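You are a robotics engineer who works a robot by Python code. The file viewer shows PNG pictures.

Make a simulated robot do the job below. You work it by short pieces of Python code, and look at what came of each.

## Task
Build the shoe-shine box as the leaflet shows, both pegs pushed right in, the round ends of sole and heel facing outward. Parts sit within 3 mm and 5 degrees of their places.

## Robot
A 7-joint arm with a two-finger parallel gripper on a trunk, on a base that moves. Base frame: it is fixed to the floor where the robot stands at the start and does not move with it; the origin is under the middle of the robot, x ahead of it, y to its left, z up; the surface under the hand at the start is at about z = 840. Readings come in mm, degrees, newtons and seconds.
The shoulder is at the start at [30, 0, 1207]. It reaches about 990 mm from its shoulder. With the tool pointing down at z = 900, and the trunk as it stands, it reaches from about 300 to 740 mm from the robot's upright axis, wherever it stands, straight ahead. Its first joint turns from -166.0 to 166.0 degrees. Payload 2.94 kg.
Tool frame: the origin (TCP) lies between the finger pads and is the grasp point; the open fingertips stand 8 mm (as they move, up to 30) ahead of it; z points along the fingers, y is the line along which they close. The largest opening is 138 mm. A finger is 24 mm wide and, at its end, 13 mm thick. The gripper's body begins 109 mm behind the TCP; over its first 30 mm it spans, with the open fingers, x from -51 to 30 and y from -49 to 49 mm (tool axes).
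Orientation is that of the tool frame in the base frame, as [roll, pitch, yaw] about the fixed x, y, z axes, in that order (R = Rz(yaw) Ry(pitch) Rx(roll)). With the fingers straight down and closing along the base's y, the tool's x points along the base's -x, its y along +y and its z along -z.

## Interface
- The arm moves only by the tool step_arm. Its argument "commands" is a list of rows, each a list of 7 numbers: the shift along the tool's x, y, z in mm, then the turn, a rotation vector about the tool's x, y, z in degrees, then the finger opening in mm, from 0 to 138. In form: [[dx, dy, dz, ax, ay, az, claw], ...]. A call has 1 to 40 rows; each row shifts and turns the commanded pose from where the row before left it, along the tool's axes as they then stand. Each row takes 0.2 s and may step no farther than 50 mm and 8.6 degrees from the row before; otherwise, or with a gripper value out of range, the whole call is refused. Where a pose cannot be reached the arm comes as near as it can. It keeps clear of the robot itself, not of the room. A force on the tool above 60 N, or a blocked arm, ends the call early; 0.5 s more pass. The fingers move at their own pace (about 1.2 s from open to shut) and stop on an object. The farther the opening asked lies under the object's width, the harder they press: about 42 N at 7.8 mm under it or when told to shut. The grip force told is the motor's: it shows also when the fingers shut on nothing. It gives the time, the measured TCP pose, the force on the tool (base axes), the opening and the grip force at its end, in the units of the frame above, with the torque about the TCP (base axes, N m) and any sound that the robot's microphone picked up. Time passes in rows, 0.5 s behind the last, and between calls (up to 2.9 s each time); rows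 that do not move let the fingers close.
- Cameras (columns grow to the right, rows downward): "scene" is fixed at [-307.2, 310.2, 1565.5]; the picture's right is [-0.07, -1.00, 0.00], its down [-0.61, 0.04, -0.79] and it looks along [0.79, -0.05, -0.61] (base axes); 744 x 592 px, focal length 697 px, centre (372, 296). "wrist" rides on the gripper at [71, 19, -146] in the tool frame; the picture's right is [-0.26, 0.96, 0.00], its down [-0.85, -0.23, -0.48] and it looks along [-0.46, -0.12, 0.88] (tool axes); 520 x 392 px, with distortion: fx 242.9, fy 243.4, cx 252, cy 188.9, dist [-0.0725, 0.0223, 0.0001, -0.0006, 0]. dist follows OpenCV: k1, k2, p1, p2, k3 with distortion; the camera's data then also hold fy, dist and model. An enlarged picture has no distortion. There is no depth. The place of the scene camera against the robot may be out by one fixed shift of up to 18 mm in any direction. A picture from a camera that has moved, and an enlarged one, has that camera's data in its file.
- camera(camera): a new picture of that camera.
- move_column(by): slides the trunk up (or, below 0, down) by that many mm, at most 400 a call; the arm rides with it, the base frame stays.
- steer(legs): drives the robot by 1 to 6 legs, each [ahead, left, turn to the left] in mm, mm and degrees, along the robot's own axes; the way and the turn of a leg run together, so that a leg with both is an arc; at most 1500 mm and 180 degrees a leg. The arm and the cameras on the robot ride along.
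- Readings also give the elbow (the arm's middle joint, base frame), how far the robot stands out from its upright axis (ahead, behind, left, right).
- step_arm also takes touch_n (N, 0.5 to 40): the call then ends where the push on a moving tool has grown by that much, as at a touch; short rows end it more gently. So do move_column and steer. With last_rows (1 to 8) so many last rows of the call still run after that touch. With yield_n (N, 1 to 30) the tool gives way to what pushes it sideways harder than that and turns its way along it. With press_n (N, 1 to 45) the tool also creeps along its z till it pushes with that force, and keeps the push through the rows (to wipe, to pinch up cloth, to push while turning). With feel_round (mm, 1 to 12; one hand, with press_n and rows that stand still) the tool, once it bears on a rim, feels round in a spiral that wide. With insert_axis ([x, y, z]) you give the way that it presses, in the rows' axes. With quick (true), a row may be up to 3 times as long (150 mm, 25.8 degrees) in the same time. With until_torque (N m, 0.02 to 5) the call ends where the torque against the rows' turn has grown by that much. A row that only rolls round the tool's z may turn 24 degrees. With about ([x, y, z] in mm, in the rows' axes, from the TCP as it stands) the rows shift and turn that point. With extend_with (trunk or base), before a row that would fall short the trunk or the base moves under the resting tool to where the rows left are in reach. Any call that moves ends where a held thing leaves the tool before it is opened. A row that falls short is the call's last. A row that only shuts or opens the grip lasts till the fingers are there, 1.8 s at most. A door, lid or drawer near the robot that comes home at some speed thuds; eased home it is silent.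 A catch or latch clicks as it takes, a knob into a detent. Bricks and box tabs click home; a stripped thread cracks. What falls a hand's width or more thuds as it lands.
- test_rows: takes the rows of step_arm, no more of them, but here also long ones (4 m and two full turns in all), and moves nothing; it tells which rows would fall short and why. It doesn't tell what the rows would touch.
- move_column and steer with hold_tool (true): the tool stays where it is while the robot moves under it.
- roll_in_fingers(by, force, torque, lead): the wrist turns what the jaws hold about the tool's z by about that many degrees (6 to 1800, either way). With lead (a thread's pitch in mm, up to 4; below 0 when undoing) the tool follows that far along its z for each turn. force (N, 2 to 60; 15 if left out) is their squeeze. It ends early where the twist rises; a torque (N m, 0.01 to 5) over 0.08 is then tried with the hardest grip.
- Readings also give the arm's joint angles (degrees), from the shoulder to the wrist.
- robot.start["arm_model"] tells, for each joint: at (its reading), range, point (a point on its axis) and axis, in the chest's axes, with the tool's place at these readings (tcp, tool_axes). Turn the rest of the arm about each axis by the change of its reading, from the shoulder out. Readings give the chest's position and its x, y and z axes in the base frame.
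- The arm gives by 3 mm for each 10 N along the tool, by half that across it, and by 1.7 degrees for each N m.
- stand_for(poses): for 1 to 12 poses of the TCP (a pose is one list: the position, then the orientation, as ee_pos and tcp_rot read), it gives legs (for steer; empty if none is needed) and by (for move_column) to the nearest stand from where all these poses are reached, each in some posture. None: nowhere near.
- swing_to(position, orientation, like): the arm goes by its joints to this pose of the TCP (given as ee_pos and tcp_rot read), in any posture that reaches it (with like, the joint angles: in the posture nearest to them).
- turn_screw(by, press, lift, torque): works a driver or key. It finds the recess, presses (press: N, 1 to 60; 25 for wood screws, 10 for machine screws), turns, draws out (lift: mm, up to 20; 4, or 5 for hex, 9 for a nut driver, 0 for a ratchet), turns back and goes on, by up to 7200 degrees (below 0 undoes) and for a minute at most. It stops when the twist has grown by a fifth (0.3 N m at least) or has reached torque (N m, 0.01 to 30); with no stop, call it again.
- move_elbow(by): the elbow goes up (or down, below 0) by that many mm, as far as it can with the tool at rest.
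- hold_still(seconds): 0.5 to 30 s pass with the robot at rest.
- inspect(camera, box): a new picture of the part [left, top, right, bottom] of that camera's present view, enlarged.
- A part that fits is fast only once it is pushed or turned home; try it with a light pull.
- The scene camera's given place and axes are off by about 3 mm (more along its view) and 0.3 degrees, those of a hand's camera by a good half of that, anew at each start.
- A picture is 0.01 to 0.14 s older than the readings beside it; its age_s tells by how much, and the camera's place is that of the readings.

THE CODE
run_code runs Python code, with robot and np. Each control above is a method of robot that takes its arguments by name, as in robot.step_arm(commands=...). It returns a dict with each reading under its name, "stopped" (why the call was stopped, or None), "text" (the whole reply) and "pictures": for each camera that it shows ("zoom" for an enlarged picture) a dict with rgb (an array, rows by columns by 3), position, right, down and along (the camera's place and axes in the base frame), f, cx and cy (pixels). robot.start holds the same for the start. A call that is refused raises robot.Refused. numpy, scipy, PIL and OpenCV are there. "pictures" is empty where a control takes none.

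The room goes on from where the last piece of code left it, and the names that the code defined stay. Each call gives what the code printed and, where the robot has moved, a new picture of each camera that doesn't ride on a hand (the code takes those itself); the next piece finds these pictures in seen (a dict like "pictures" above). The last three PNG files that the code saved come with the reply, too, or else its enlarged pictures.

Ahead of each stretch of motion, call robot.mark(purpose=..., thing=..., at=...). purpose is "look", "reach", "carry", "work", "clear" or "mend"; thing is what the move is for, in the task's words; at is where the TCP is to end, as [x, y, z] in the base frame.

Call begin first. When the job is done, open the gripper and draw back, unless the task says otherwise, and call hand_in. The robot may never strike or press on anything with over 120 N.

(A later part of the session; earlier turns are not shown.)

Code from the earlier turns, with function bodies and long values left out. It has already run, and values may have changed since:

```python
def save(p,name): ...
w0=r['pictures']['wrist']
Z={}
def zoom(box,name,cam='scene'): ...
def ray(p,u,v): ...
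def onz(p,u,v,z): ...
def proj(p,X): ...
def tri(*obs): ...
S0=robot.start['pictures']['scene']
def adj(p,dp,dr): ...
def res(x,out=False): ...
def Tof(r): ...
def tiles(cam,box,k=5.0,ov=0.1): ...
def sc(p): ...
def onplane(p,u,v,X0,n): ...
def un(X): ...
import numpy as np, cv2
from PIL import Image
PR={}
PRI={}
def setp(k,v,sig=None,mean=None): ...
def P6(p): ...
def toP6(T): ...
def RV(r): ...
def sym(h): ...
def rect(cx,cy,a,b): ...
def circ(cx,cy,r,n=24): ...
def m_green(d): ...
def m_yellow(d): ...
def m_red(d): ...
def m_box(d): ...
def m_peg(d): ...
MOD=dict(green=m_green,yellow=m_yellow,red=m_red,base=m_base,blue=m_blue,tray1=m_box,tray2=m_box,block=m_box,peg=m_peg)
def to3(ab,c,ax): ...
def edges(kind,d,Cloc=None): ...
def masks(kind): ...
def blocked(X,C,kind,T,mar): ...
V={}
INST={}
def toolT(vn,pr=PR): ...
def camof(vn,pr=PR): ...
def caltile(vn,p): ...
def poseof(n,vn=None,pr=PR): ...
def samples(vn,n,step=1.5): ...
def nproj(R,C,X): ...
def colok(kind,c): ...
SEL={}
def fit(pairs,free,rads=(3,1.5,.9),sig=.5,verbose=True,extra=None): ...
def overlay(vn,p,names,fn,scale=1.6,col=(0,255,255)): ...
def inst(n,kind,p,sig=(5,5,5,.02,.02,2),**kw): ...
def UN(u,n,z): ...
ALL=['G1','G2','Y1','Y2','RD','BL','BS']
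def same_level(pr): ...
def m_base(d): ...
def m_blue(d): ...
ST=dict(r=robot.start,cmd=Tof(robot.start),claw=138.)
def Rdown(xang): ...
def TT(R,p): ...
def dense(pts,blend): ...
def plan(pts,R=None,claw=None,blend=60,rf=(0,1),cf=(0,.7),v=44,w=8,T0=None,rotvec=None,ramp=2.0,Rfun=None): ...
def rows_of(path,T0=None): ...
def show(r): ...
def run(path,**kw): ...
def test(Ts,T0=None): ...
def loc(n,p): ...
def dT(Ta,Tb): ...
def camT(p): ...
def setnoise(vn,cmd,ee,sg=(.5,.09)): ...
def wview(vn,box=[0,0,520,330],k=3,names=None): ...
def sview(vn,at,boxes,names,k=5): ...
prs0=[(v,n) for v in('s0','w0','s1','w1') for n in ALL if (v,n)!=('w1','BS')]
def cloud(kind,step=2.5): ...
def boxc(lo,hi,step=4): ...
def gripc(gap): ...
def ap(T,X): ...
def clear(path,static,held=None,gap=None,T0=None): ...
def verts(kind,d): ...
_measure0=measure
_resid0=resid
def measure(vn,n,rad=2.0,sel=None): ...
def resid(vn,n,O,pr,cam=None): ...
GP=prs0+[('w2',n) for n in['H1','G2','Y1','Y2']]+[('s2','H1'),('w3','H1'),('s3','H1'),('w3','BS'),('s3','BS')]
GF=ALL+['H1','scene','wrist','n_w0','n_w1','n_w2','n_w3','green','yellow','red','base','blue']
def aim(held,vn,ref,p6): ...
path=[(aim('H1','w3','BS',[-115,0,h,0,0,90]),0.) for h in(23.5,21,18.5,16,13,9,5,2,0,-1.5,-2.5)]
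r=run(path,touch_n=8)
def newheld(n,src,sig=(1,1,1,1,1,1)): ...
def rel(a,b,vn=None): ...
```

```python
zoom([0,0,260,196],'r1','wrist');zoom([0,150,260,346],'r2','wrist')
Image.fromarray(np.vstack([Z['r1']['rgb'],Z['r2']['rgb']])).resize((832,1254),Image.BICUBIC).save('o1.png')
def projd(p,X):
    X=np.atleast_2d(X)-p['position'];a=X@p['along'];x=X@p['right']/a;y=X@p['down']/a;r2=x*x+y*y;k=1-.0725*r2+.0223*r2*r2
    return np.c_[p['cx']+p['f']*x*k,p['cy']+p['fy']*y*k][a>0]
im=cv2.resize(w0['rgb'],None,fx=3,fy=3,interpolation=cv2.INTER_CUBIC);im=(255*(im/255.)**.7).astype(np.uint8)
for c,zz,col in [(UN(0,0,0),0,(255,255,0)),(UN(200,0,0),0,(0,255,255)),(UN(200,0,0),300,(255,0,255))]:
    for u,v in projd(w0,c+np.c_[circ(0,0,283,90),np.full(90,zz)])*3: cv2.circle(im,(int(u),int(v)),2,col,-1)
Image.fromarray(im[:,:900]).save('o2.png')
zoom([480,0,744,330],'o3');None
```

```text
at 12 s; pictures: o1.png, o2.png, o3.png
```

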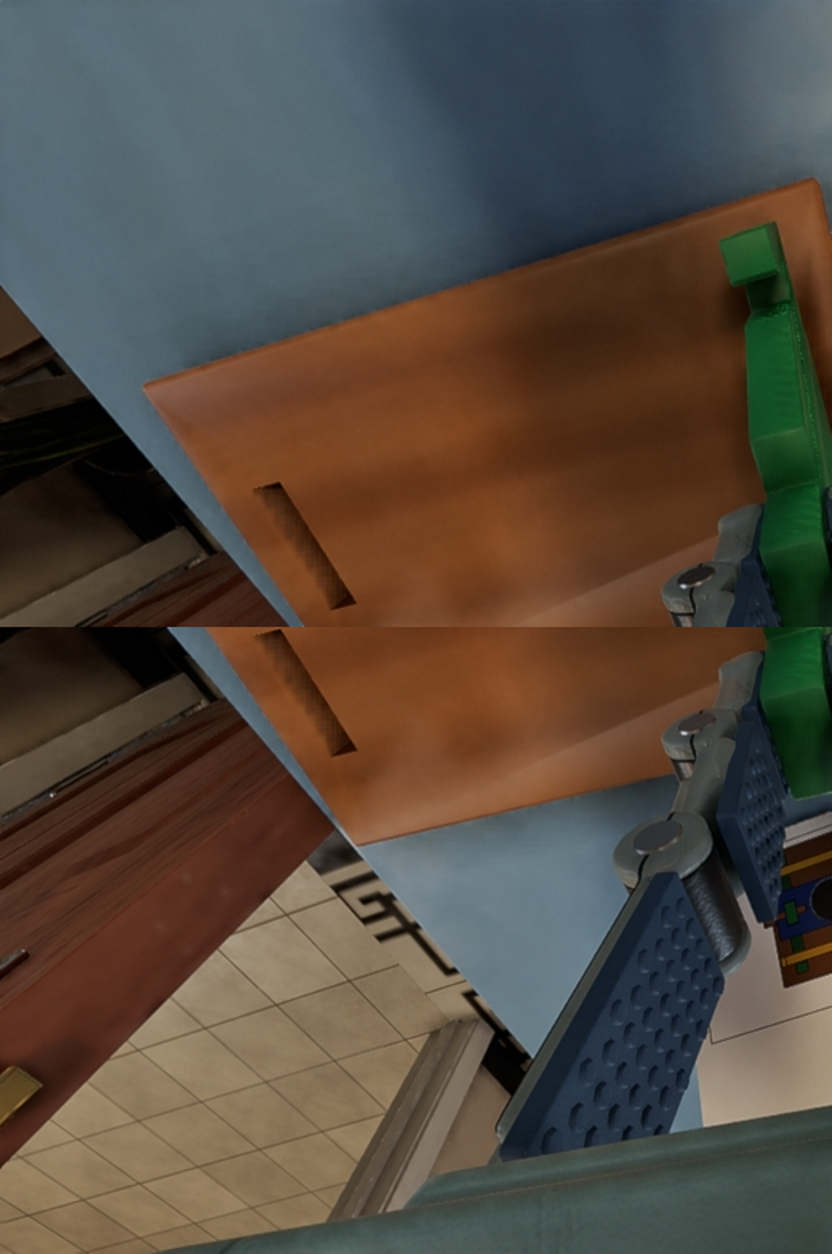

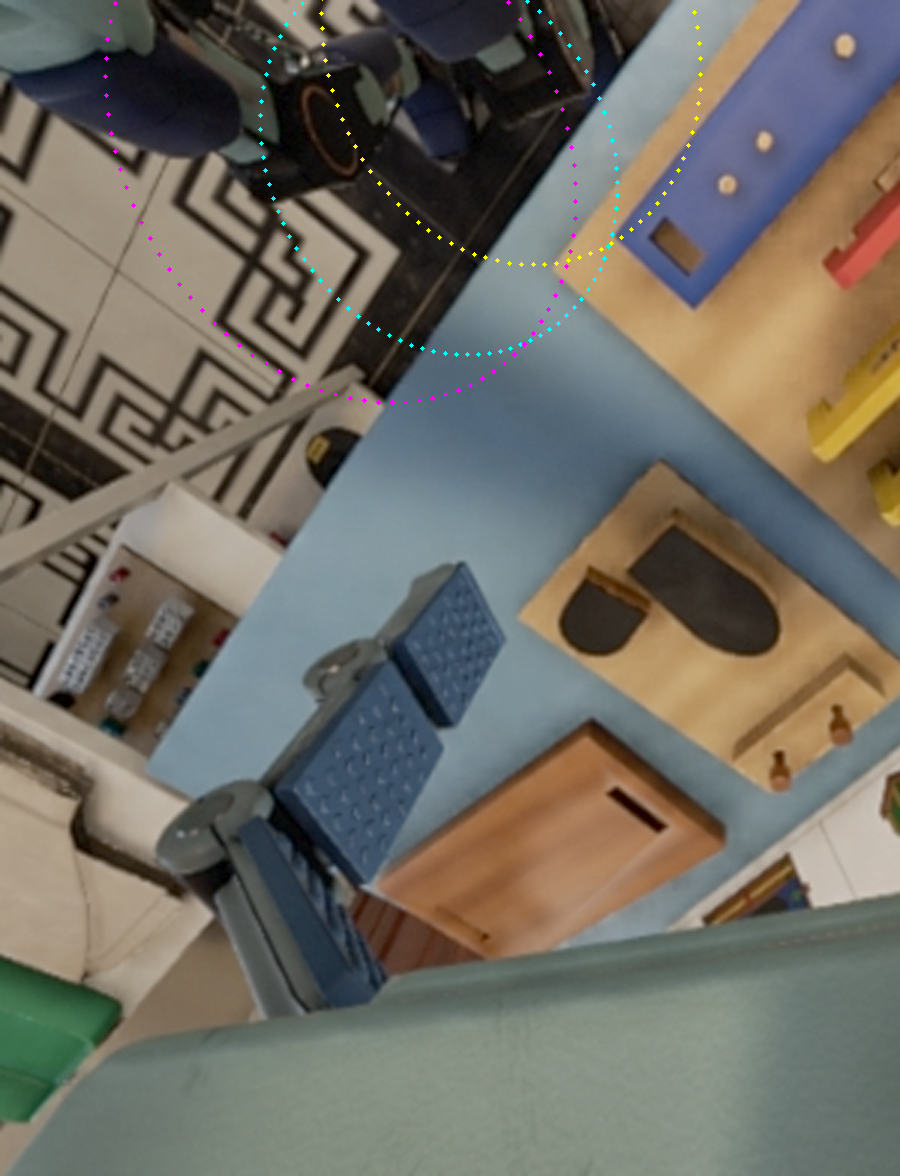

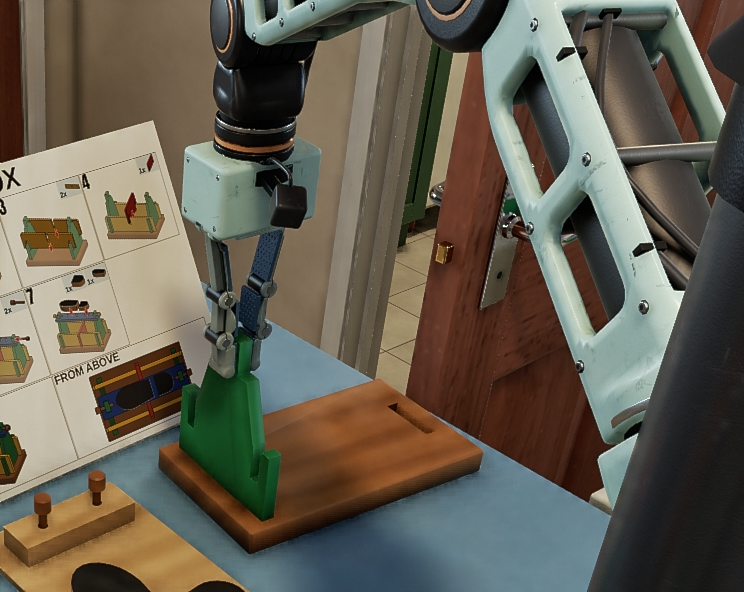

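```python
def undist(p,u,v):
    K=np.array([[p['f'],0,p['cx']],[0,p['fy'],p['cy']],[0,0,1]]);x=cv2.undistortPoints(np.array([[[u,v]]],float),K,p['dist'])[0,0]
    return x[0]*p['f']+p['cx'],x[1]*p['fy']+p['cy']
ft=onz(w0,*undist(w0,119,124),0);print('post foot',ft,un(ft))
for zz in(300,600,700,800,1000): print(zz,projd(w0,ft+[0,0,zz])*3)
X,e=tri((caltile('s4',Z['o3']),443,252),(caltile('w4',Z['r2']),10,289));print('latch',X,un(X),e)
print('table corner',un(onz(w0,*undist(w0,49,257),840)))
for uv in [(0,225),(70,307),(0,385),(40,335),(58,161),(10,230)]:
    print(uv,[un(onz(w0,*undist(w0,*uv),zz)).tolist() for zz in(200,400,600,800)])
print('scene shelf corner',[un(onz(caltile('s4',Z['o3']),590,498,zz)).tolist() for zz in(200,400,600,800)])
print(tri((caltile('s4',Z['o3']),590,498),(w0,*undist(w0,70,307))))
Image.fromarray(cv2.resize(V['w1']['raw']['rgb'],None,fx=2.2,fy=2.2,interpolation=cv2.INTER_CUBIC)).save('o1.png')
```

```text
post foot [ 350.45 -453.72    0.  ] [570.6  57.5   0. ]
300 [[256.88 423.61]]
600 [[ 89.9  509.81]]
700 [[  5.41 552.95]]
800 [[-107.47  608.8 ]]
1000 [[-596.55  814.09]]
latch [ 850.88 -142.91  996.56] [571.4 646.8 996.6] [3.0, 3.0]
table corner [540.7 291.1 840. ]
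(0, 225) [[1473.5, -141.3, 200.0], [1175.9, -45.8, 400.0], [878.3, 49.7, 600.0], [580.7, 145.2, 800.0]]
(70, 307) [[1919.4, 467.3, 200.0], [1539.2, 450.2, 400.0], [1159.1, 433.0, 600.0], [779.0, 415.8, 800.0]]
(0, 385) [[3626.5, 448.0, 200.0], [2930.4, 434.4, 400.0], [2234.2, 420.8, 600.0], [1538.0, 407.2, 800.0]]
(40, 335) [[2463.5, 429.7, 200.0], [1982.7, 419.5, 400.0], [1501.8, 409.3, 600.0], [1020.9, 399.1, 800.0]]
(58, 161) [[833.8, -35.5, 200.0], [654.6, 40.4, 400.0], [475.5, 116.3, 600.0], [296.3, 192.2, 800.0]]
(10, 230) [[1470.7, -85.3, 200.0], [1173.7, -0.1, 400.0], [876.6, 85.0, 600.0], [579.5, 170.1, 800.0]]
scene shelf corner [[1420.3, 857.9, 200.0], [1148.6, 716.8, 400.0], [876.8, 575.6, 600.0], [605.0, 434.4, 800.0]]
(array([ 604.81, -229.07,  904.39]), [33.1, 33.1])
at 12 s; pictures: o1.png
```

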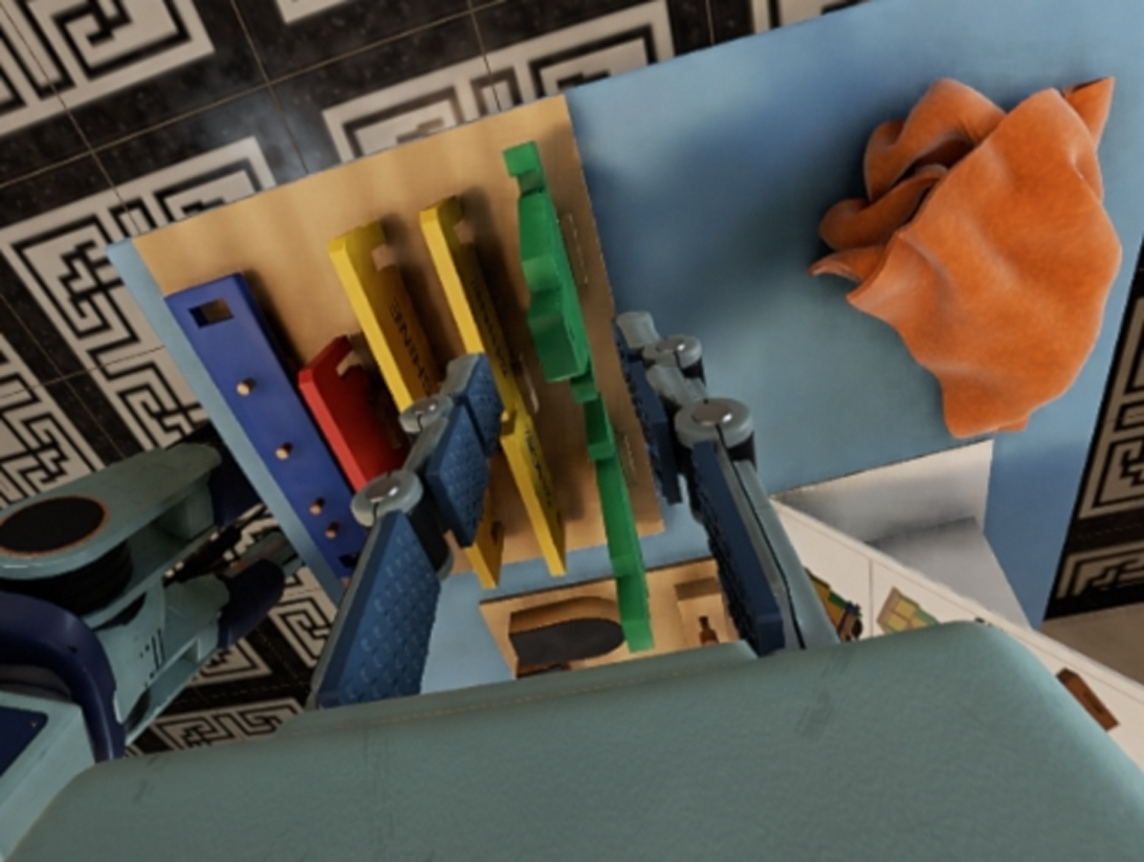

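```python
zoom([540,60,700,187],'d1');zoom([0,170,200,321],'d2','wrist')
Image.fromarray(Z['d2']['rgb']).resize((1040,784),Image.BICUBIC).save('o1.png')
Image.fromarray(cv2.resize(V['w3']['raw']['rgb'][150:392,:200],None,fx=4,fy=4,interpolation=cv2.INTER_CUBIC)).save('o2.png')
```

```text
at 12 s; pictures: d2.png, o1.png, o2.png
```

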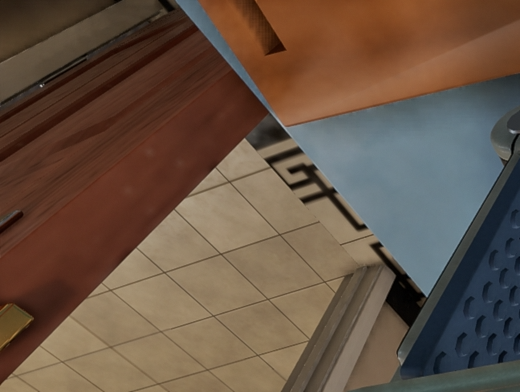

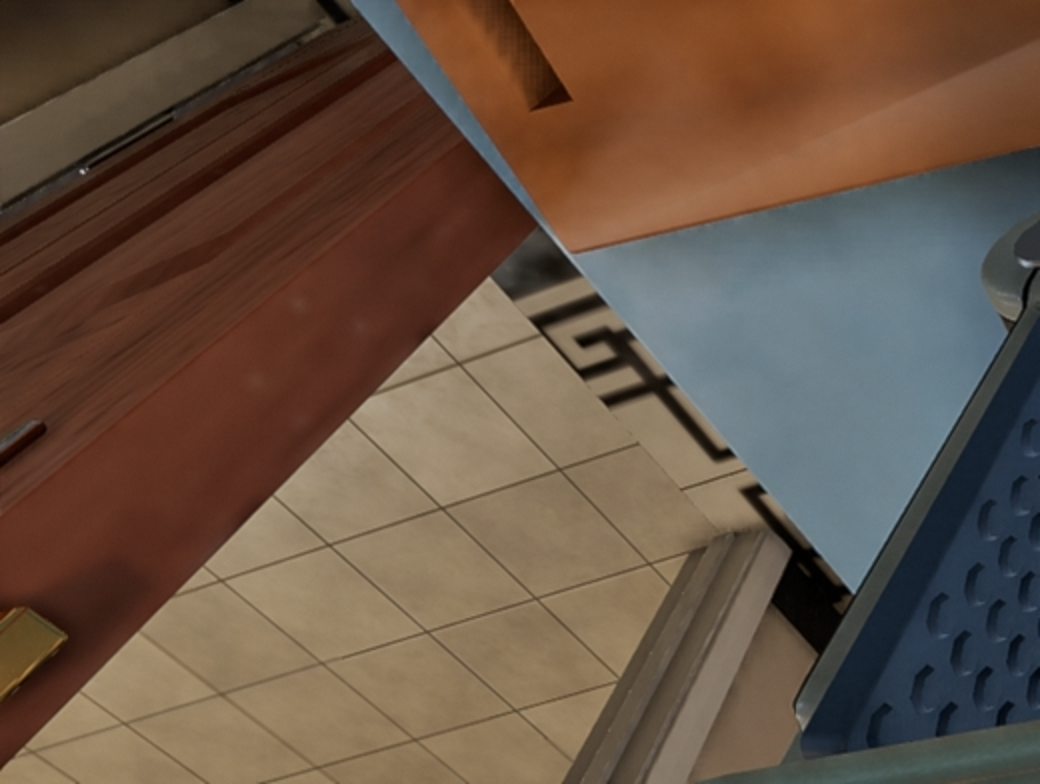

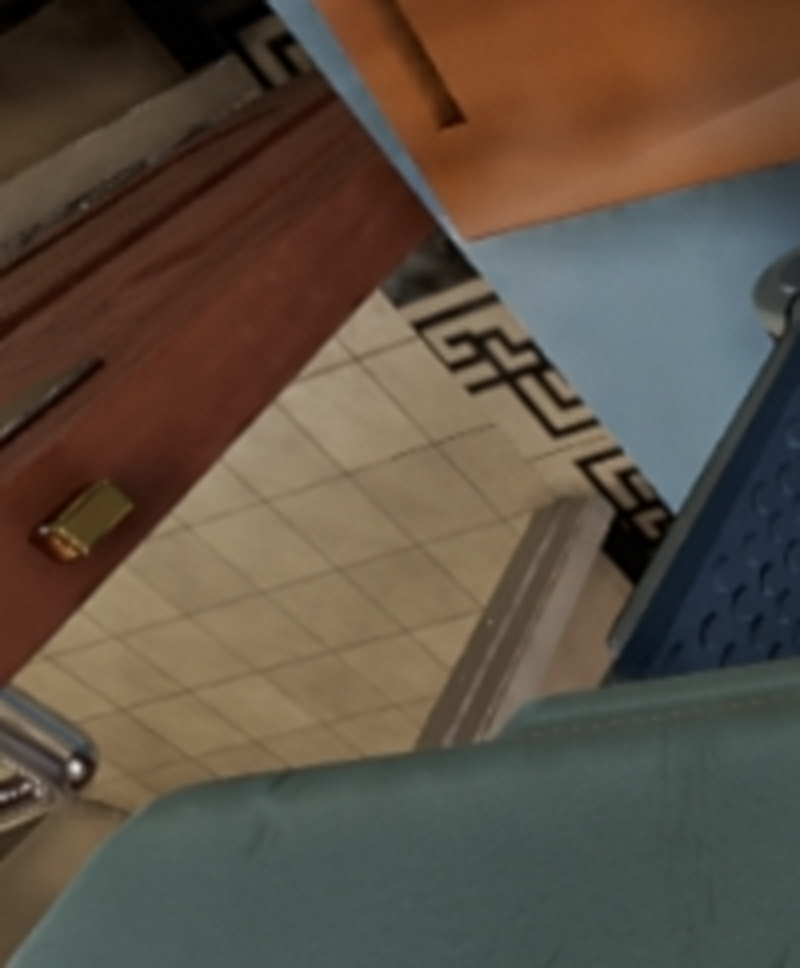

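View /workdir/runs/start0/d1.png

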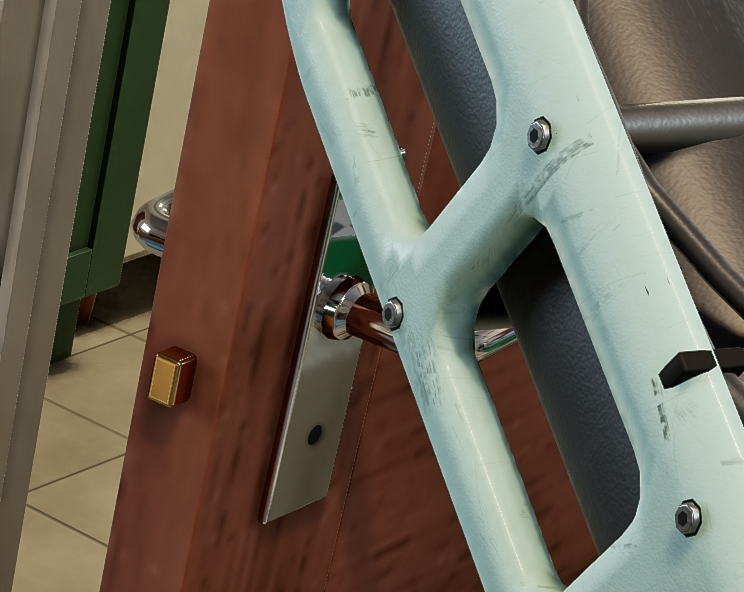

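```python
Image.fromarray(cv2.resize(S0['rgb'][0:290,530:744],None,fx=4,fy=4,interpolation=cv2.INTER_CUBIC)).save('o2.png')
```

```text
at 12 s; pictures: o2.png
```

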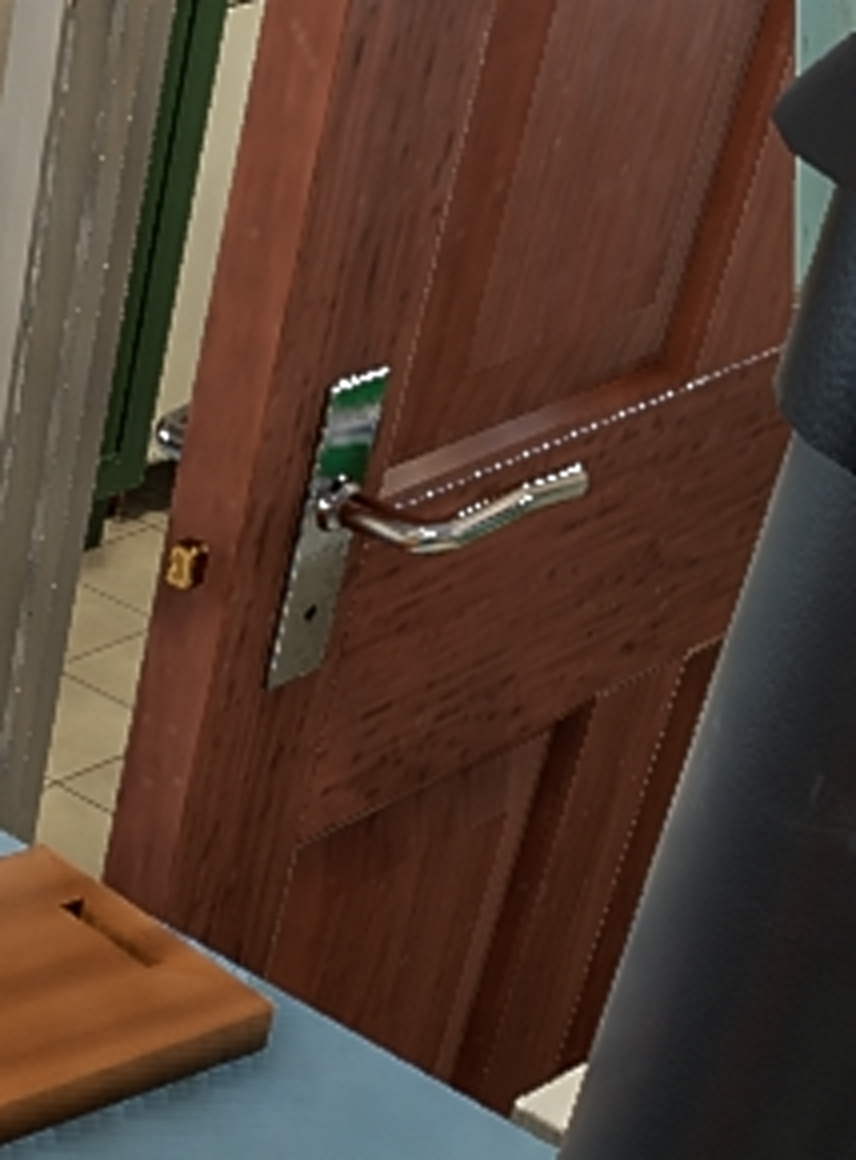

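```python
def vline(a,b):
    o1,d1=ray(*a);o2,d2=ray(*b);t=np.linalg.solve(np.c_[d1[:2],-d2[:2]],(o2-o1)[:2]);return o1+d1*t[0]
d1=caltile('s4',Z['d1']);d2=caltile('w4',Z['d2']);s0=caltile('s0',S0)
def inB(X): return ap(np.linalg.inv(poseof('B')),np.array(X)).round(1)
for a,b in [((d1,102,588),(d2,267,114)),((d1,210,2),(d2,1,384))]: X=vline(a,b);print('far edge',un(X),inB(X))
Dfar=X
for a,b in [((d1,186,588),(d2,233,69)),((d1,268,170),(d2,1,256))]: X=vline(a,b);print('near edge',un(X),inB(X))
Dnear=X
X,e=tri((d1,170,407),(d2,14,305));print('latch',inB(X),e)
a=onz(s0,530+395/4,505/4,1000);b=onz(s0,530+780/4,348/4,1000);Dd=(b-a)/np.linalg.norm(b-a);Dn=np.array([-Dd[1],Dd[0],0]);print('door dir',np.degrees(np.arctan2(Dd[1],Dd[0])))
h0=onplane(s0,530+335/4,503/4,Dnear-Dn*8,Dn);print('handle root',inB(h0),[inB(onz(s0,530+u/4,v/4,h0[2])) for u,v in[(425,542),(582,478)]])
```

```text
far edge [578.1 664.  895.2] [197.3  93.9  29.8]
far edge [ 578.1  664.6 1140.9] [197.2  94.4 275.5]
near edge [582.4 626.  910.8] [206.2  56.7  45.4]
near edge [ 577.5  624.  1089.4] [201.5  54.1 224. ]
latch [191.9  70.4 123.4] [0.2, 0.2]
door dir -56.605843566831716
handle root [258.2  54.3 157.4] [array([263.4,   4.1, 157.4]), array([378.7,  19.7, 157.4])]
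at 12 s; pictures: none, as the robot has not moved
```

```python
inst('GA','green',rel('B','H','w4'),(.5,.5,.3,1,.2,1),parent='B');GP+=[('w4','BS'),('s4','BS')];GF+=['n_w4']
newheld('H4','H');V['w4']['inst']=V['s4']['inst']=['H4','BS'];GP+=[('w4','H4'),('s4','H4')];GF+=['H4']
MOD['door']=m_box;MOD['handle']=m_box;setp('door',[800,200,20]);setp('handle',[24,72,32])
ya=np.degrees(np.arctan2(Dd[1],Dd[0]));c=Dnear+Dd*200+Dn*20;inst('DOOR','door',[c[0],c[1],1650,0,0,ya])
c=h0+Dd*58-Dn*30;inst('HAN','handle',[c[0],c[1],h0[2]+12,0,0,ya])
_cl={};_cloud0=cloud
def cloud(kind,step=2.5):
    if kind=='door': step=6
    if (kind,step) not in _cl: _cl[kind,step]=_cloud0(kind,step)
    return _cl[kind,step]
def release(up,claw):
    T=ST['cmd'].copy();T[:3,3]+=up;return [(T,ST['claw']),(T.copy(),float(claw))]
def chain(first,*a,**k):
    c=ST['claw'];ST['claw']=first[-1][1]
    try: return first+plan(*a,T0=first[-1][0],**k)
    finally: ST['claw']=c
p0=ST['cmd'][:3,3].copy();pg=loc('G2',[0,0,152]);Rg=Rdown(PR['G2'][5]+180)
robot.mark(purpose='clear',thing='first green end panel',at=(p0+[0,0,2]).round(1).tolist())
r=run(release([0,0,2],40))
path=plan([p0+[0,0,82],pg+[0,0,80],pg],Rg,blend=[42,42],rf=(.1,.9),ramp=2.5);path.append((path[-1][0],0.))
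clear(path[:-1],['GA','G2','B','Y1'])
robot.mark(purpose='reach',thing='second green end panel',at=pg.round(1).tolist())
r=run(path)
inst('H2','green',toP6(np.linalg.inv(ST['cmd'])@poseof('G2')),(3,3,3,2,2,2),parent='tool');SEL['H2']=SEL['H1']
L=['H2','GA','B','Y1','Y2','RD','BL']
wview('w5',[20,0,340,290],4,L);sview('s5','w5',[[200,255,330,385],[410,170,605,312]],L)
OB=fit([('w5',n) for n in ['H2','Y1','Y2','RD','BL']]+[('s5','H2')],['H2','n_w5'],rads=(2.5,1.2,.9))
print('actual-cmd',dT(toolT('w5'),ST['cmd']))
```

```text
{'stopped': None, 'time_s': 12.7, 'ee_pos': [651.6, 104.8, 1017.6], 'tcp_rot': [-179.9, -0.1, -154.7], 'contact_force': [0.1, 0.2, -0.6], 'torque': [-0.01, 0.0, 0.01], 'finger_gap': 40.3, 'grip_force': 0.0, 'joint angles': [-8.4, 50.6, 2.2, 65.1, -2.0, 64.3, -14.5], "joints allow a turn about the tool's z of": [210.0, -180.0], 'trunk travel left (down, up)': [-427.0, 27.0], 'robot x, y, heading': [1.1, -3.0, 0.3], 'chest position': [0.1, -0.8, 1207.4]}
  off aim [ 0.2  -0.14  1.14] [0.06 0.07 0.  ]
clear 12 12 36 46 99 99 99 99 99 99 99 53 40 13 13 13
{'stopped': None, 'time_s': 17.2, 'ee_pos': [449.2, 412.3, 1019.0], 'tcp_rot': [-179.9, -0.1, 121.7], 'contact_force': [-0.8, 0.3, 0.3], 'torque': [0.02, -0.03, 0.01], 'finger_gap': 13.9, 'grip_force': 41.5, 'joint angles': [-51.2, 43.9, -10.7, 78.2, 8.8, 58.8, 97.1], "joints allow a turn about the tool's z of": [100.0, -310.0], 'trunk travel left (down, up)': [-427.0, 27.0], 'robot x, y, heading': [1.1, -3.0, 0.3], 'chest position': [0.2, -0.8, 1207.4]}
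  off aim [-0.67 -0.46  0.89] [ 0.03  0.14 -0.14]
w5/H2:209,0.12 w5/Y1:261,0.06 w5/Y2:247,0.08 w5/RD:356,0.08 w5/BL:253,0.04 s5/H2:458,0.09
H2 [   0.16    0.13  152.6  -179.55    0.04 -180.1 ] +- [0.08 0.07 0.17 0.05 0.06 0.06]
n_w5 [-0.36 -1.95  2.24 -0.03  0.05  0.1 ] +- [0.08 0.09 0.13 0.03 0.03 0.02]
actual-cmd [ 0.4  -0.27  0.56  0.12  0.06 -0.14]
at 17 s; pictures: scene, w.png
```

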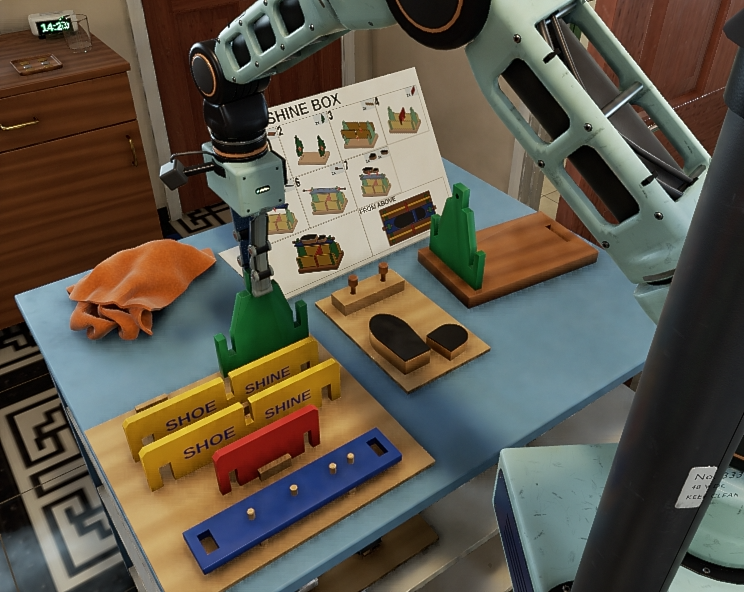

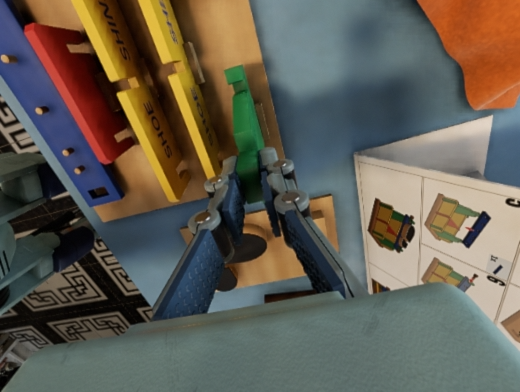

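```python
TB=poseof('B')@P6([115,0,0,0,0,90])@np.linalg.inv(P6([0.1,-0.3,152.4,180,0,180]))
robot.mark(purpose='carry',thing='second green end panel',at=TB[:3,3].round(1).tolist())
p0=ST['cmd'][:3,3].copy()
r=run(plan([p0+[0,0,95]],ramp=2.5))
r0=r;r=robot.steer(legs=[[76,-130,0]]);print(r['text']);ST['r']=r
print(dT(Tof(r),Tof(r0)))
```

```text
{'stopped': None, 'time_s': 18.3, 'ee_pos': [448.7, 412.3, 1113.7], 'tcp_rot': [-179.9, 0.0, 121.7], 'contact_force': [-0.4, -0.6, -2.3], 'torque': [0.0, 0.0, 0.02], 'finger_gap': 13.9, 'grip_force': 41.9, 'joint angles': [-51.4, 38.1, -11.5, 71.8, 7.6, 70.9, 98.1], "joints allow a turn about the tool's z of": [90.0, -300.0], 'trunk travel left (down, up)': [-427.0, 27.0], 'robot x, y, heading': [1.1, -3.0, 0.3], 'chest position': [0.2, -0.7, 1207.4]}
  off aim [-1.17 -0.46  0.59] [-0.05  0.09 -0.14]
time_s: 20.4
ee_pos: [525.2, 284.1, 1114.1]
tcp_rot: [-179.9, -0.1, 121.7]
contact_force: [-0.2, -0.3, -1.4]
torque: [0.03, -0.02, 0.02]
finger_gap: 13.9
grip_force: 42.0
joint angles: [-51.4, 38.2, -11.5, 71.8, 7.6, 70.8, 98.1]
elbow: [265.8, 59.3, 1468.5]
trunk travel left (down, up): [-427.0, 27.0]
robot x, y, heading: [77.0, -129.3, 0.1]
stands out: [506.0, 283.0, 505.0, 283.0]
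chest position: [75.2, -129.5, 1206.0]
chest axes: [[1.0, 0.0, -0.0002], [0.0, 1.0, 0.0], [0.0002, 0.0, 1.0]]
[  76.5  -128.2     0.4     0.09    0.05   -0.  ]
at 20 s; pictures: scene
```

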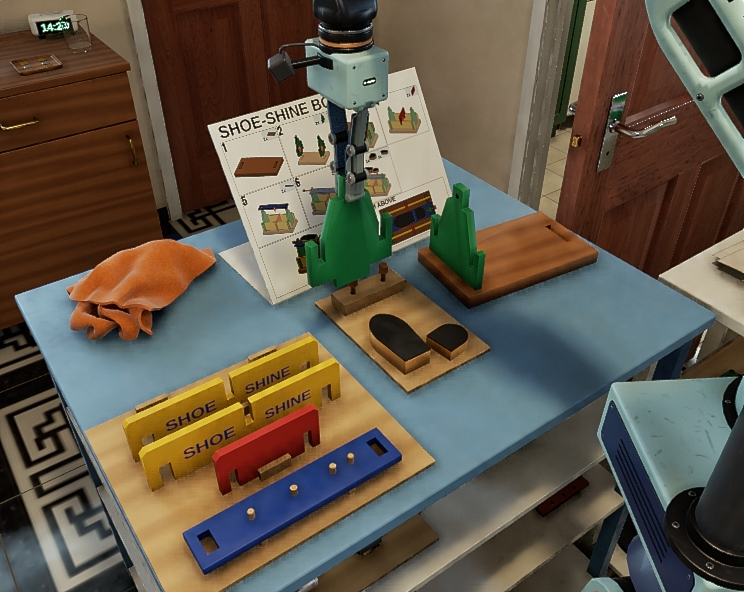

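```python
ST['cmd'][:3,3]+=[75.5,-128.5,0]
wview('w6',[0,0,400,320],4,L);sview('s6','w6',[[300,170,605,400]],L,6)
OB=fit([('s6','GA'),('s5','GA')],['GA'],rads=(2.5,1.2,.9))
OB=fit([('w6',n) for n in ['H2','Y1','Y2','RD','BL']]+[('s6','H2')],['H2','n_w6'],rads=(2.5,1.2,.9))
print('actual-cmd',dT(toolT('w6'),ST['cmd']))
GP+=[('w5',n) for n in ['H2','Y1','Y2','RD','BL']]+[('s5','H2')]+[('w6',n) for n in ['H2','Y1','Y2','RD','BL']]+[('s6','H2')];GF+=['H2','n_w5','n_w6']
path=plan([UN(170,425,1105),UN(400,425,1098),TB[:3,3]+[0,0,65],TB[:3,3]+[0,0,27]],TB[:3,:3],blend=[100,90,30],rf=(.0,.85),ramp=2.5)
clear(path,['GA','B','DOOR','HAN'],'H2',14);print(robot.test_rows(commands=rows_of(path))['text'])
```

```text
s6/GA:606,0.12 s5/GA:613,0.12
GA [-114.88    0.08    0.16   -0.01   -0.08   90.01] +- [0.17 0.24 0.19 0.03 0.05 0.03]
w6/H2:208,0.07 w6/Y1:185,0.08 w6/Y2:212,0.10 w6/RD:173,0.09 w6/BL:206,0.06 s6/H2:528,0.10
H2 [   0.26    0.05  152.15 -179.63    0.15 -180.06] +- [0.09 0.05 0.27 0.04 0.06 0.05]
n_w6 [-0.03 -1.47  1.62  0.03  0.01  0.11] +- [0.15 0.14 0.26 0.04 0.04 0.02]
actual-cmd [ 0.97 -0.46  0.6   0.1   0.09 -0.1 ]
clear 99/99 99/99 99/99 99/99 99/57 99/56 99/99 99/99 99/99 99/99 99/99 99/99 99/55 99/51 41/41 37/17 37/9
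every row is in reach
at 20 s; pictures: scene, w.png
```

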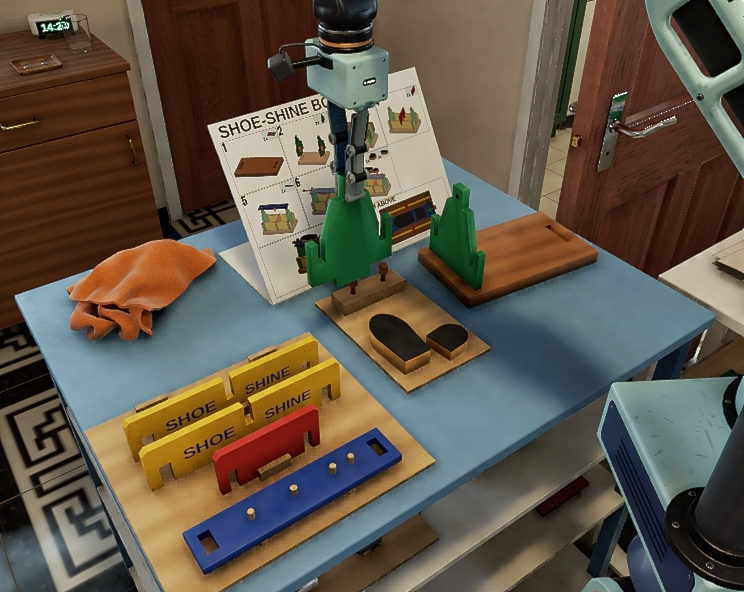

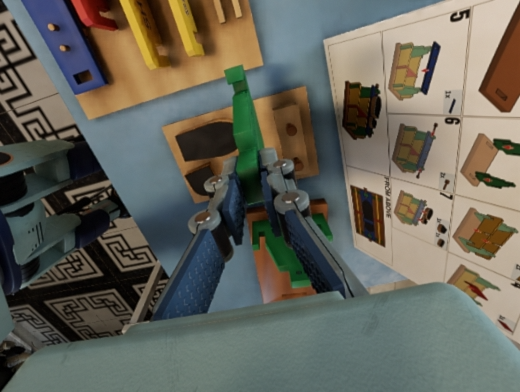

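```python
ST['cmd'][:3,3]+=[0.6,-0.2,0]
path=plan([UN(170,425,1105),UN(400,425,1098),TB[:3,3]+[0,0,65],TB[:3,3]+[0,0,27]],TB[:3,:3],blend=[100,90,30],rf=(.0,.85),ramp=2.5)
r=run(path)
L=['H2','GA','B']
wview('w7',[150,20,480,300],4,L);sview('s7','w7',[[410,130,610,312]],L,6)
OB=fit([('w7','B'),('w7','GA')],['n_w7'],rads=(3,2))
OB=fit([(v,n) for v in('w7','s7') for n in L],['H2','n_w7','B','GA'],rads=(2,1.2,.9))
print('actual-cmd',dT(toolT('w7'),ST['cmd']));print('H in B',rel('B','H2','w7'))
overlay('w7',V['w7']['full'],L,'o1.png',2);overlay('s7',zoom([505,180,605,260],'o2'),L,'o2.png');None
```

```text
{'stopped': None, 'time_s': 24.1, 'ee_pos': [748.6, -107.3, 1046.7], 'tcp_rot': [179.8, -0.2, -155.4], 'contact_force': [0.9, 0.1, -1.1], 'torque': [0.01, 0.02, -0.01], 'finger_gap': 13.9, 'grip_force': 41.7, 'joint angles': [-5.5, 51.5, -7.0, 58.8, 5.8, 70.1, -25.5], "joints allow a turn about the tool's z of": [220.0, -160.0], 'trunk travel left (down, up)': [-427.0, 27.0], 'robot x, y, heading': [77.2, -129.6, 0.1], 'chest position': [75.3, -129.8, 1206.0]}
  off aim [-0.51 -3.07  1.88] [ 0.1   0.26 -0.39]
w7/B:228,0.07 w7/GA:246,0.14
n_w7 [ 0.9  -0.23  0.61 -0.06  0.08 -0.04] +- [0.18 0.21 0.19 0.06 0.05 0.02]
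w7/H2:206,0.09 w7/GA:250,0.13 w7/B:231,0.03 s7/H2:528,0.14 s7/GA:611,0.13 s7/B:93,0.01
H2 [   0.43   -0.07  152.24 -179.63    0.06 -179.97] +- [0.12 0.06 0.2  0.05 0.08 0.06]
n_w7 [ 0.72 -0.4   0.79  0.    0.04  0.04] +- [0.2  0.14 0.19 0.05 0.06 0.04]
B [700.48  -0.37 865.41  -0.    -0.01 -64.99] +- [0.13 0.07 0.01 0.   0.   0.05]
GA [-115.1    -0.14    0.4    -0.03   -0.1    90.01] +- [0.09 0.13 0.1  0.04 0.05 0.06]
actual-cmd [-1.27 -1.37 -0.47  0.01  0.15 -0.38]
H in B [115.28  -2.37  26.69   0.44   0.07  89.58]
at 24 s; pictures: scene, w.png, o1.png, o2.png
```

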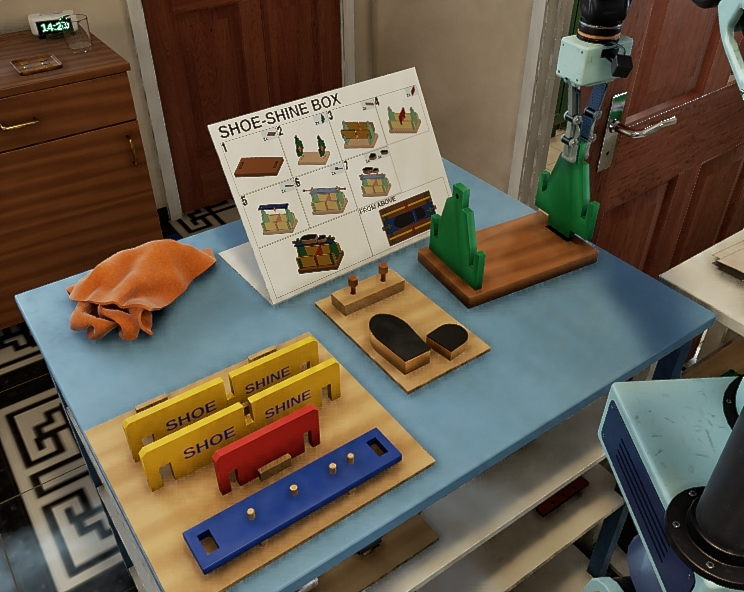

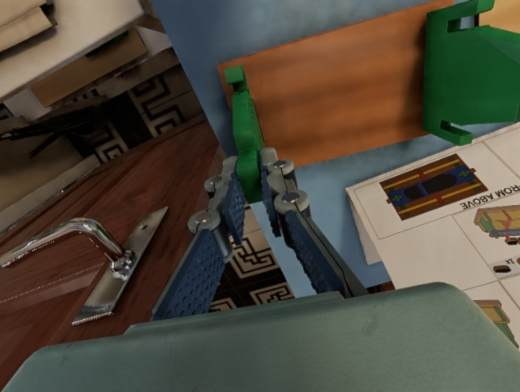

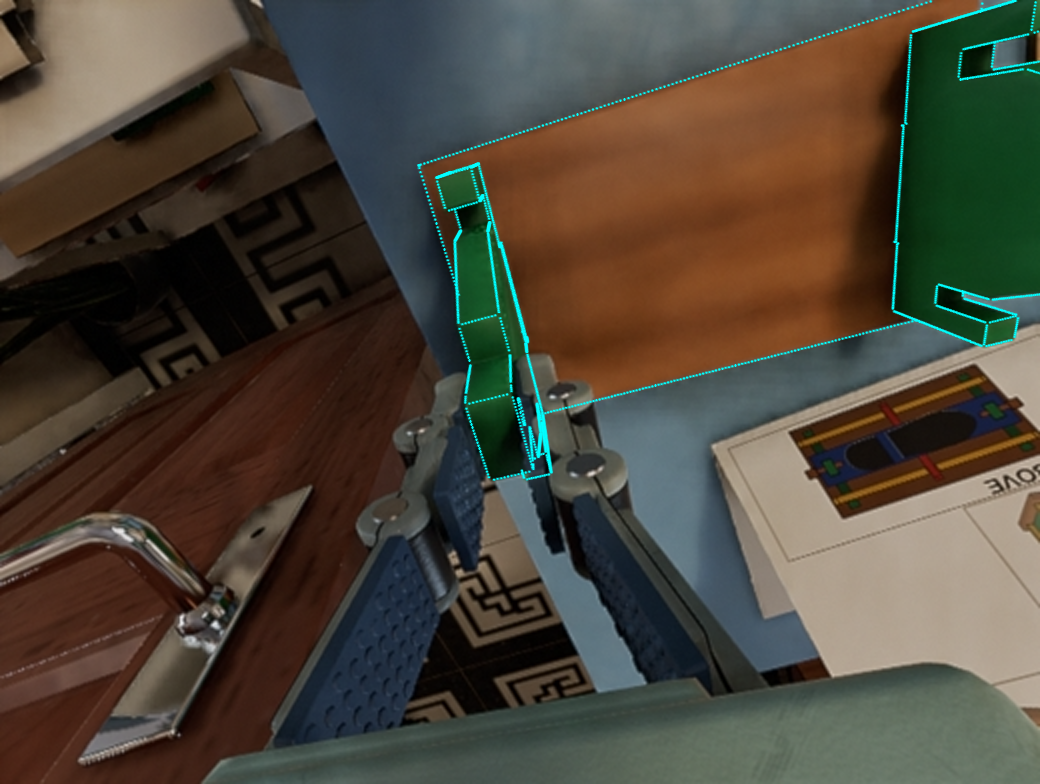

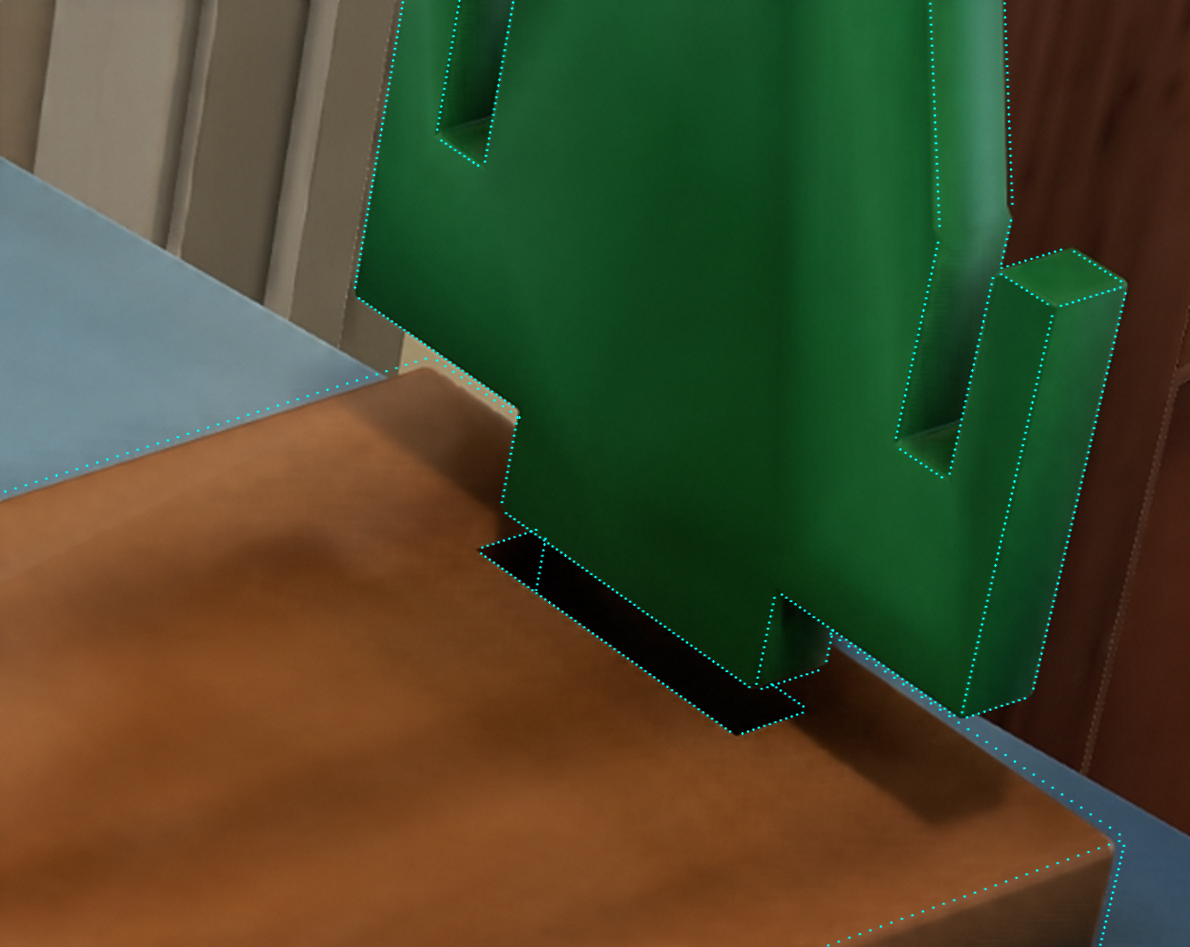

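```python
path=[(aim('H2','w7','B',[115,0,h,0,0,90]),0.) for h in(24,21.5,19,16.5,13,9,5,2,0,-1.5,-2.5)]
r=run(path,touch_n=8)
newheld('H8','H2');L=['H8','GA','B']
wview('w8',[150,20,480,300],4,L);sview('s8','w8',[[410,150,610,312]],L,6)
OB=fit([('w8','B'),('w8','GA')],['n_w8'],rads=(3,2))
OB=fit([(v,n) for v in('w8','s8') for n in L],['H8','n_w8','B','GA'],rads=(2,1.2,.9))
print('actual-cmd',dT(toolT('w8'),ST['cmd']));print('H in B',rel('B','H8','w8'))
zoom([505,180,605,260],'o2');None
```

```text
{'stopped': None, 'time_s': 26.7, 'ee_pos': [749.0, -104.3, 1018.8], 'tcp_rot': [-179.4, -0.1, -154.6], 'contact_force': [0.7, 0.4, 4.1], 'torque': [0.02, 0.09, 0.03], 'finger_gap': 13.9, 'grip_force': 41.8, 'joint angles': [-6.8, 53.2, -8.6, 60.3, 7.0, 66.8, -26.6], "joints allow a turn about the tool's z of": [220.0, -160.0], 'trunk travel left (down, up)': [-427.0, 27.0], 'robot x, y, heading': [77.2, -129.6, 0.1], 'chest position': [74.9, -129.7, 1205.8]}
  off aim [-1.46 -2.31  3.18] [-0.21  0.08 -0.02]
w8/B:226,0.04 w8/GA:153,0.14
n_w8 [-0.27  0.19  0.48  0.04 -0.01  0.08] +- [0.17 0.19 0.2  0.06 0.05 0.02]
w8/H8:181,0.15 w8/GA:164,0.13 w8/B:226,0.04 s8/H8:474,0.17 s8/GA:611,0.12 s8/B:79,0.01
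H8 [   0.41   -0.29  152.04 -179.74    0.07 -179.95] +- [0.13 0.08 0.21 0.06 0.09 0.06]
n_w8 [-0.16  0.2   0.43  0.05 -0.    0.08] +- [0.21 0.14 0.19 0.05 0.06 0.05]
B [700.54  -0.34 865.41  -0.    -0.01 -65.  ] +- [0.15 0.08 0.01 0.   0.   0.06]
GA [-115.06   -0.13    0.35   -0.01   -0.09   90.02] +- [0.1  0.15 0.11 0.04 0.06 0.07]
actual-cmd [-1.13 -1.09  2.04 -0.03  0.06  0.01]
H in B [115.2    0.39   0.2   -0.18  -0.07  90.37]
at 27 s; pictures: scene, w.png, o2.png
```

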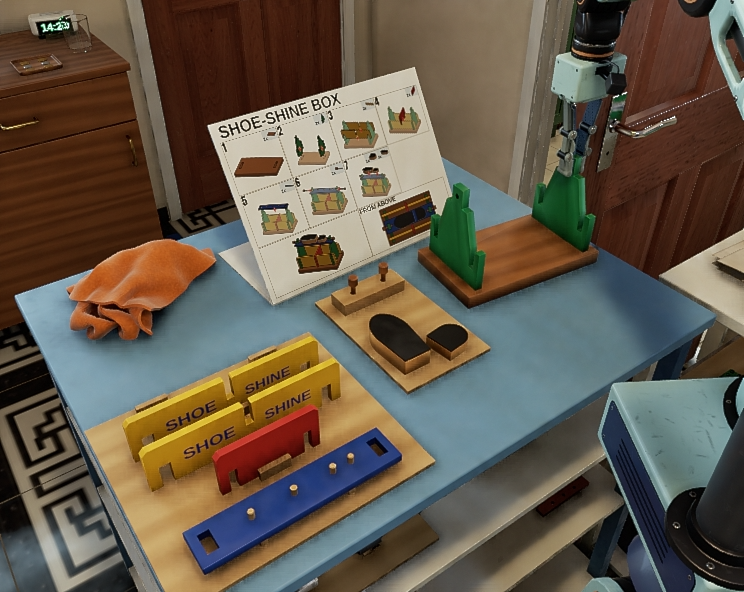

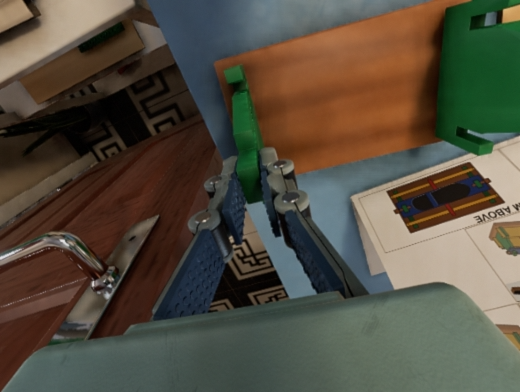

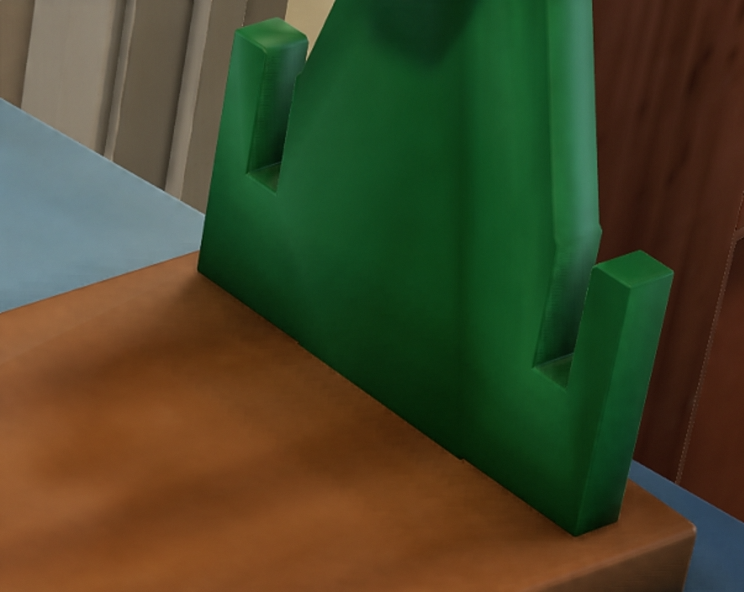

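```python
inst('GB','green',rel('B','H8','w8'),(.5,.5,.3,1,.2,1),parent='B')
C=TT(RV([0,0,-.13]),[0,0,0]);c=np.array([525,284,0.]);C[:3,3]=c-C[:3,:3]@c+[0,-.4,0];ST['cmd']=C@ST['cmd']
p0=ST['cmd'][:3,3].copy();pg=loc('Y1',[0,0,66]);Rg=Rdown(PR['Y1'][5]+180)
robot.mark(purpose='clear',thing='second green end panel',at=(p0+[0,0,2]).round(1).tolist())
r=run(release([0,0,2],34))
path=plan([p0+[0,0,70],UN(250,490,1085),pg+[0,0,100],pg],Rg,blend=[30,150,55],rf=(.13,.88),ramp=2.5);path.append((path[-1][0],0.))
clear(path[:-1],['GA','GB','B','Y1','Y2','DOOR','HAN']);t_=robot.test_rows(commands=rows_of(path))['text'];print(t_)
```

```text
{'stopped': None, 'time_s': 27.5, 'ee_pos': [748.9, -104.6, 1018.4], 'tcp_rot': [-179.4, -0.1, -154.6], 'contact_force': [-0.5, -0.1, -0.8], 'torque': [-0.01, 0.0, -0.01], 'finger_gap': 34.4, 'grip_force': 0.1, 'joint angles': [-6.8, 53.1, -8.7, 60.4, 7.0, 66.7, -26.6], "joints allow a turn about the tool's z of": [220.0, -160.0], 'trunk travel left (down, up)': [-427.0, 27.0], 'robot x, y, heading': [77.2, -129.6, 0.1], 'chest position': [75.2, -129.8, 1205.7]}
  off aim [-0.68 -1.7   0.78] [-0.21  0.08  0.11]
clear 9 9 32 39 99 99 99 99 99 99 99 99 99 99 99 99 99 99 44 12 12 11
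every row is in reach
at 28 s; pictures: scene
```

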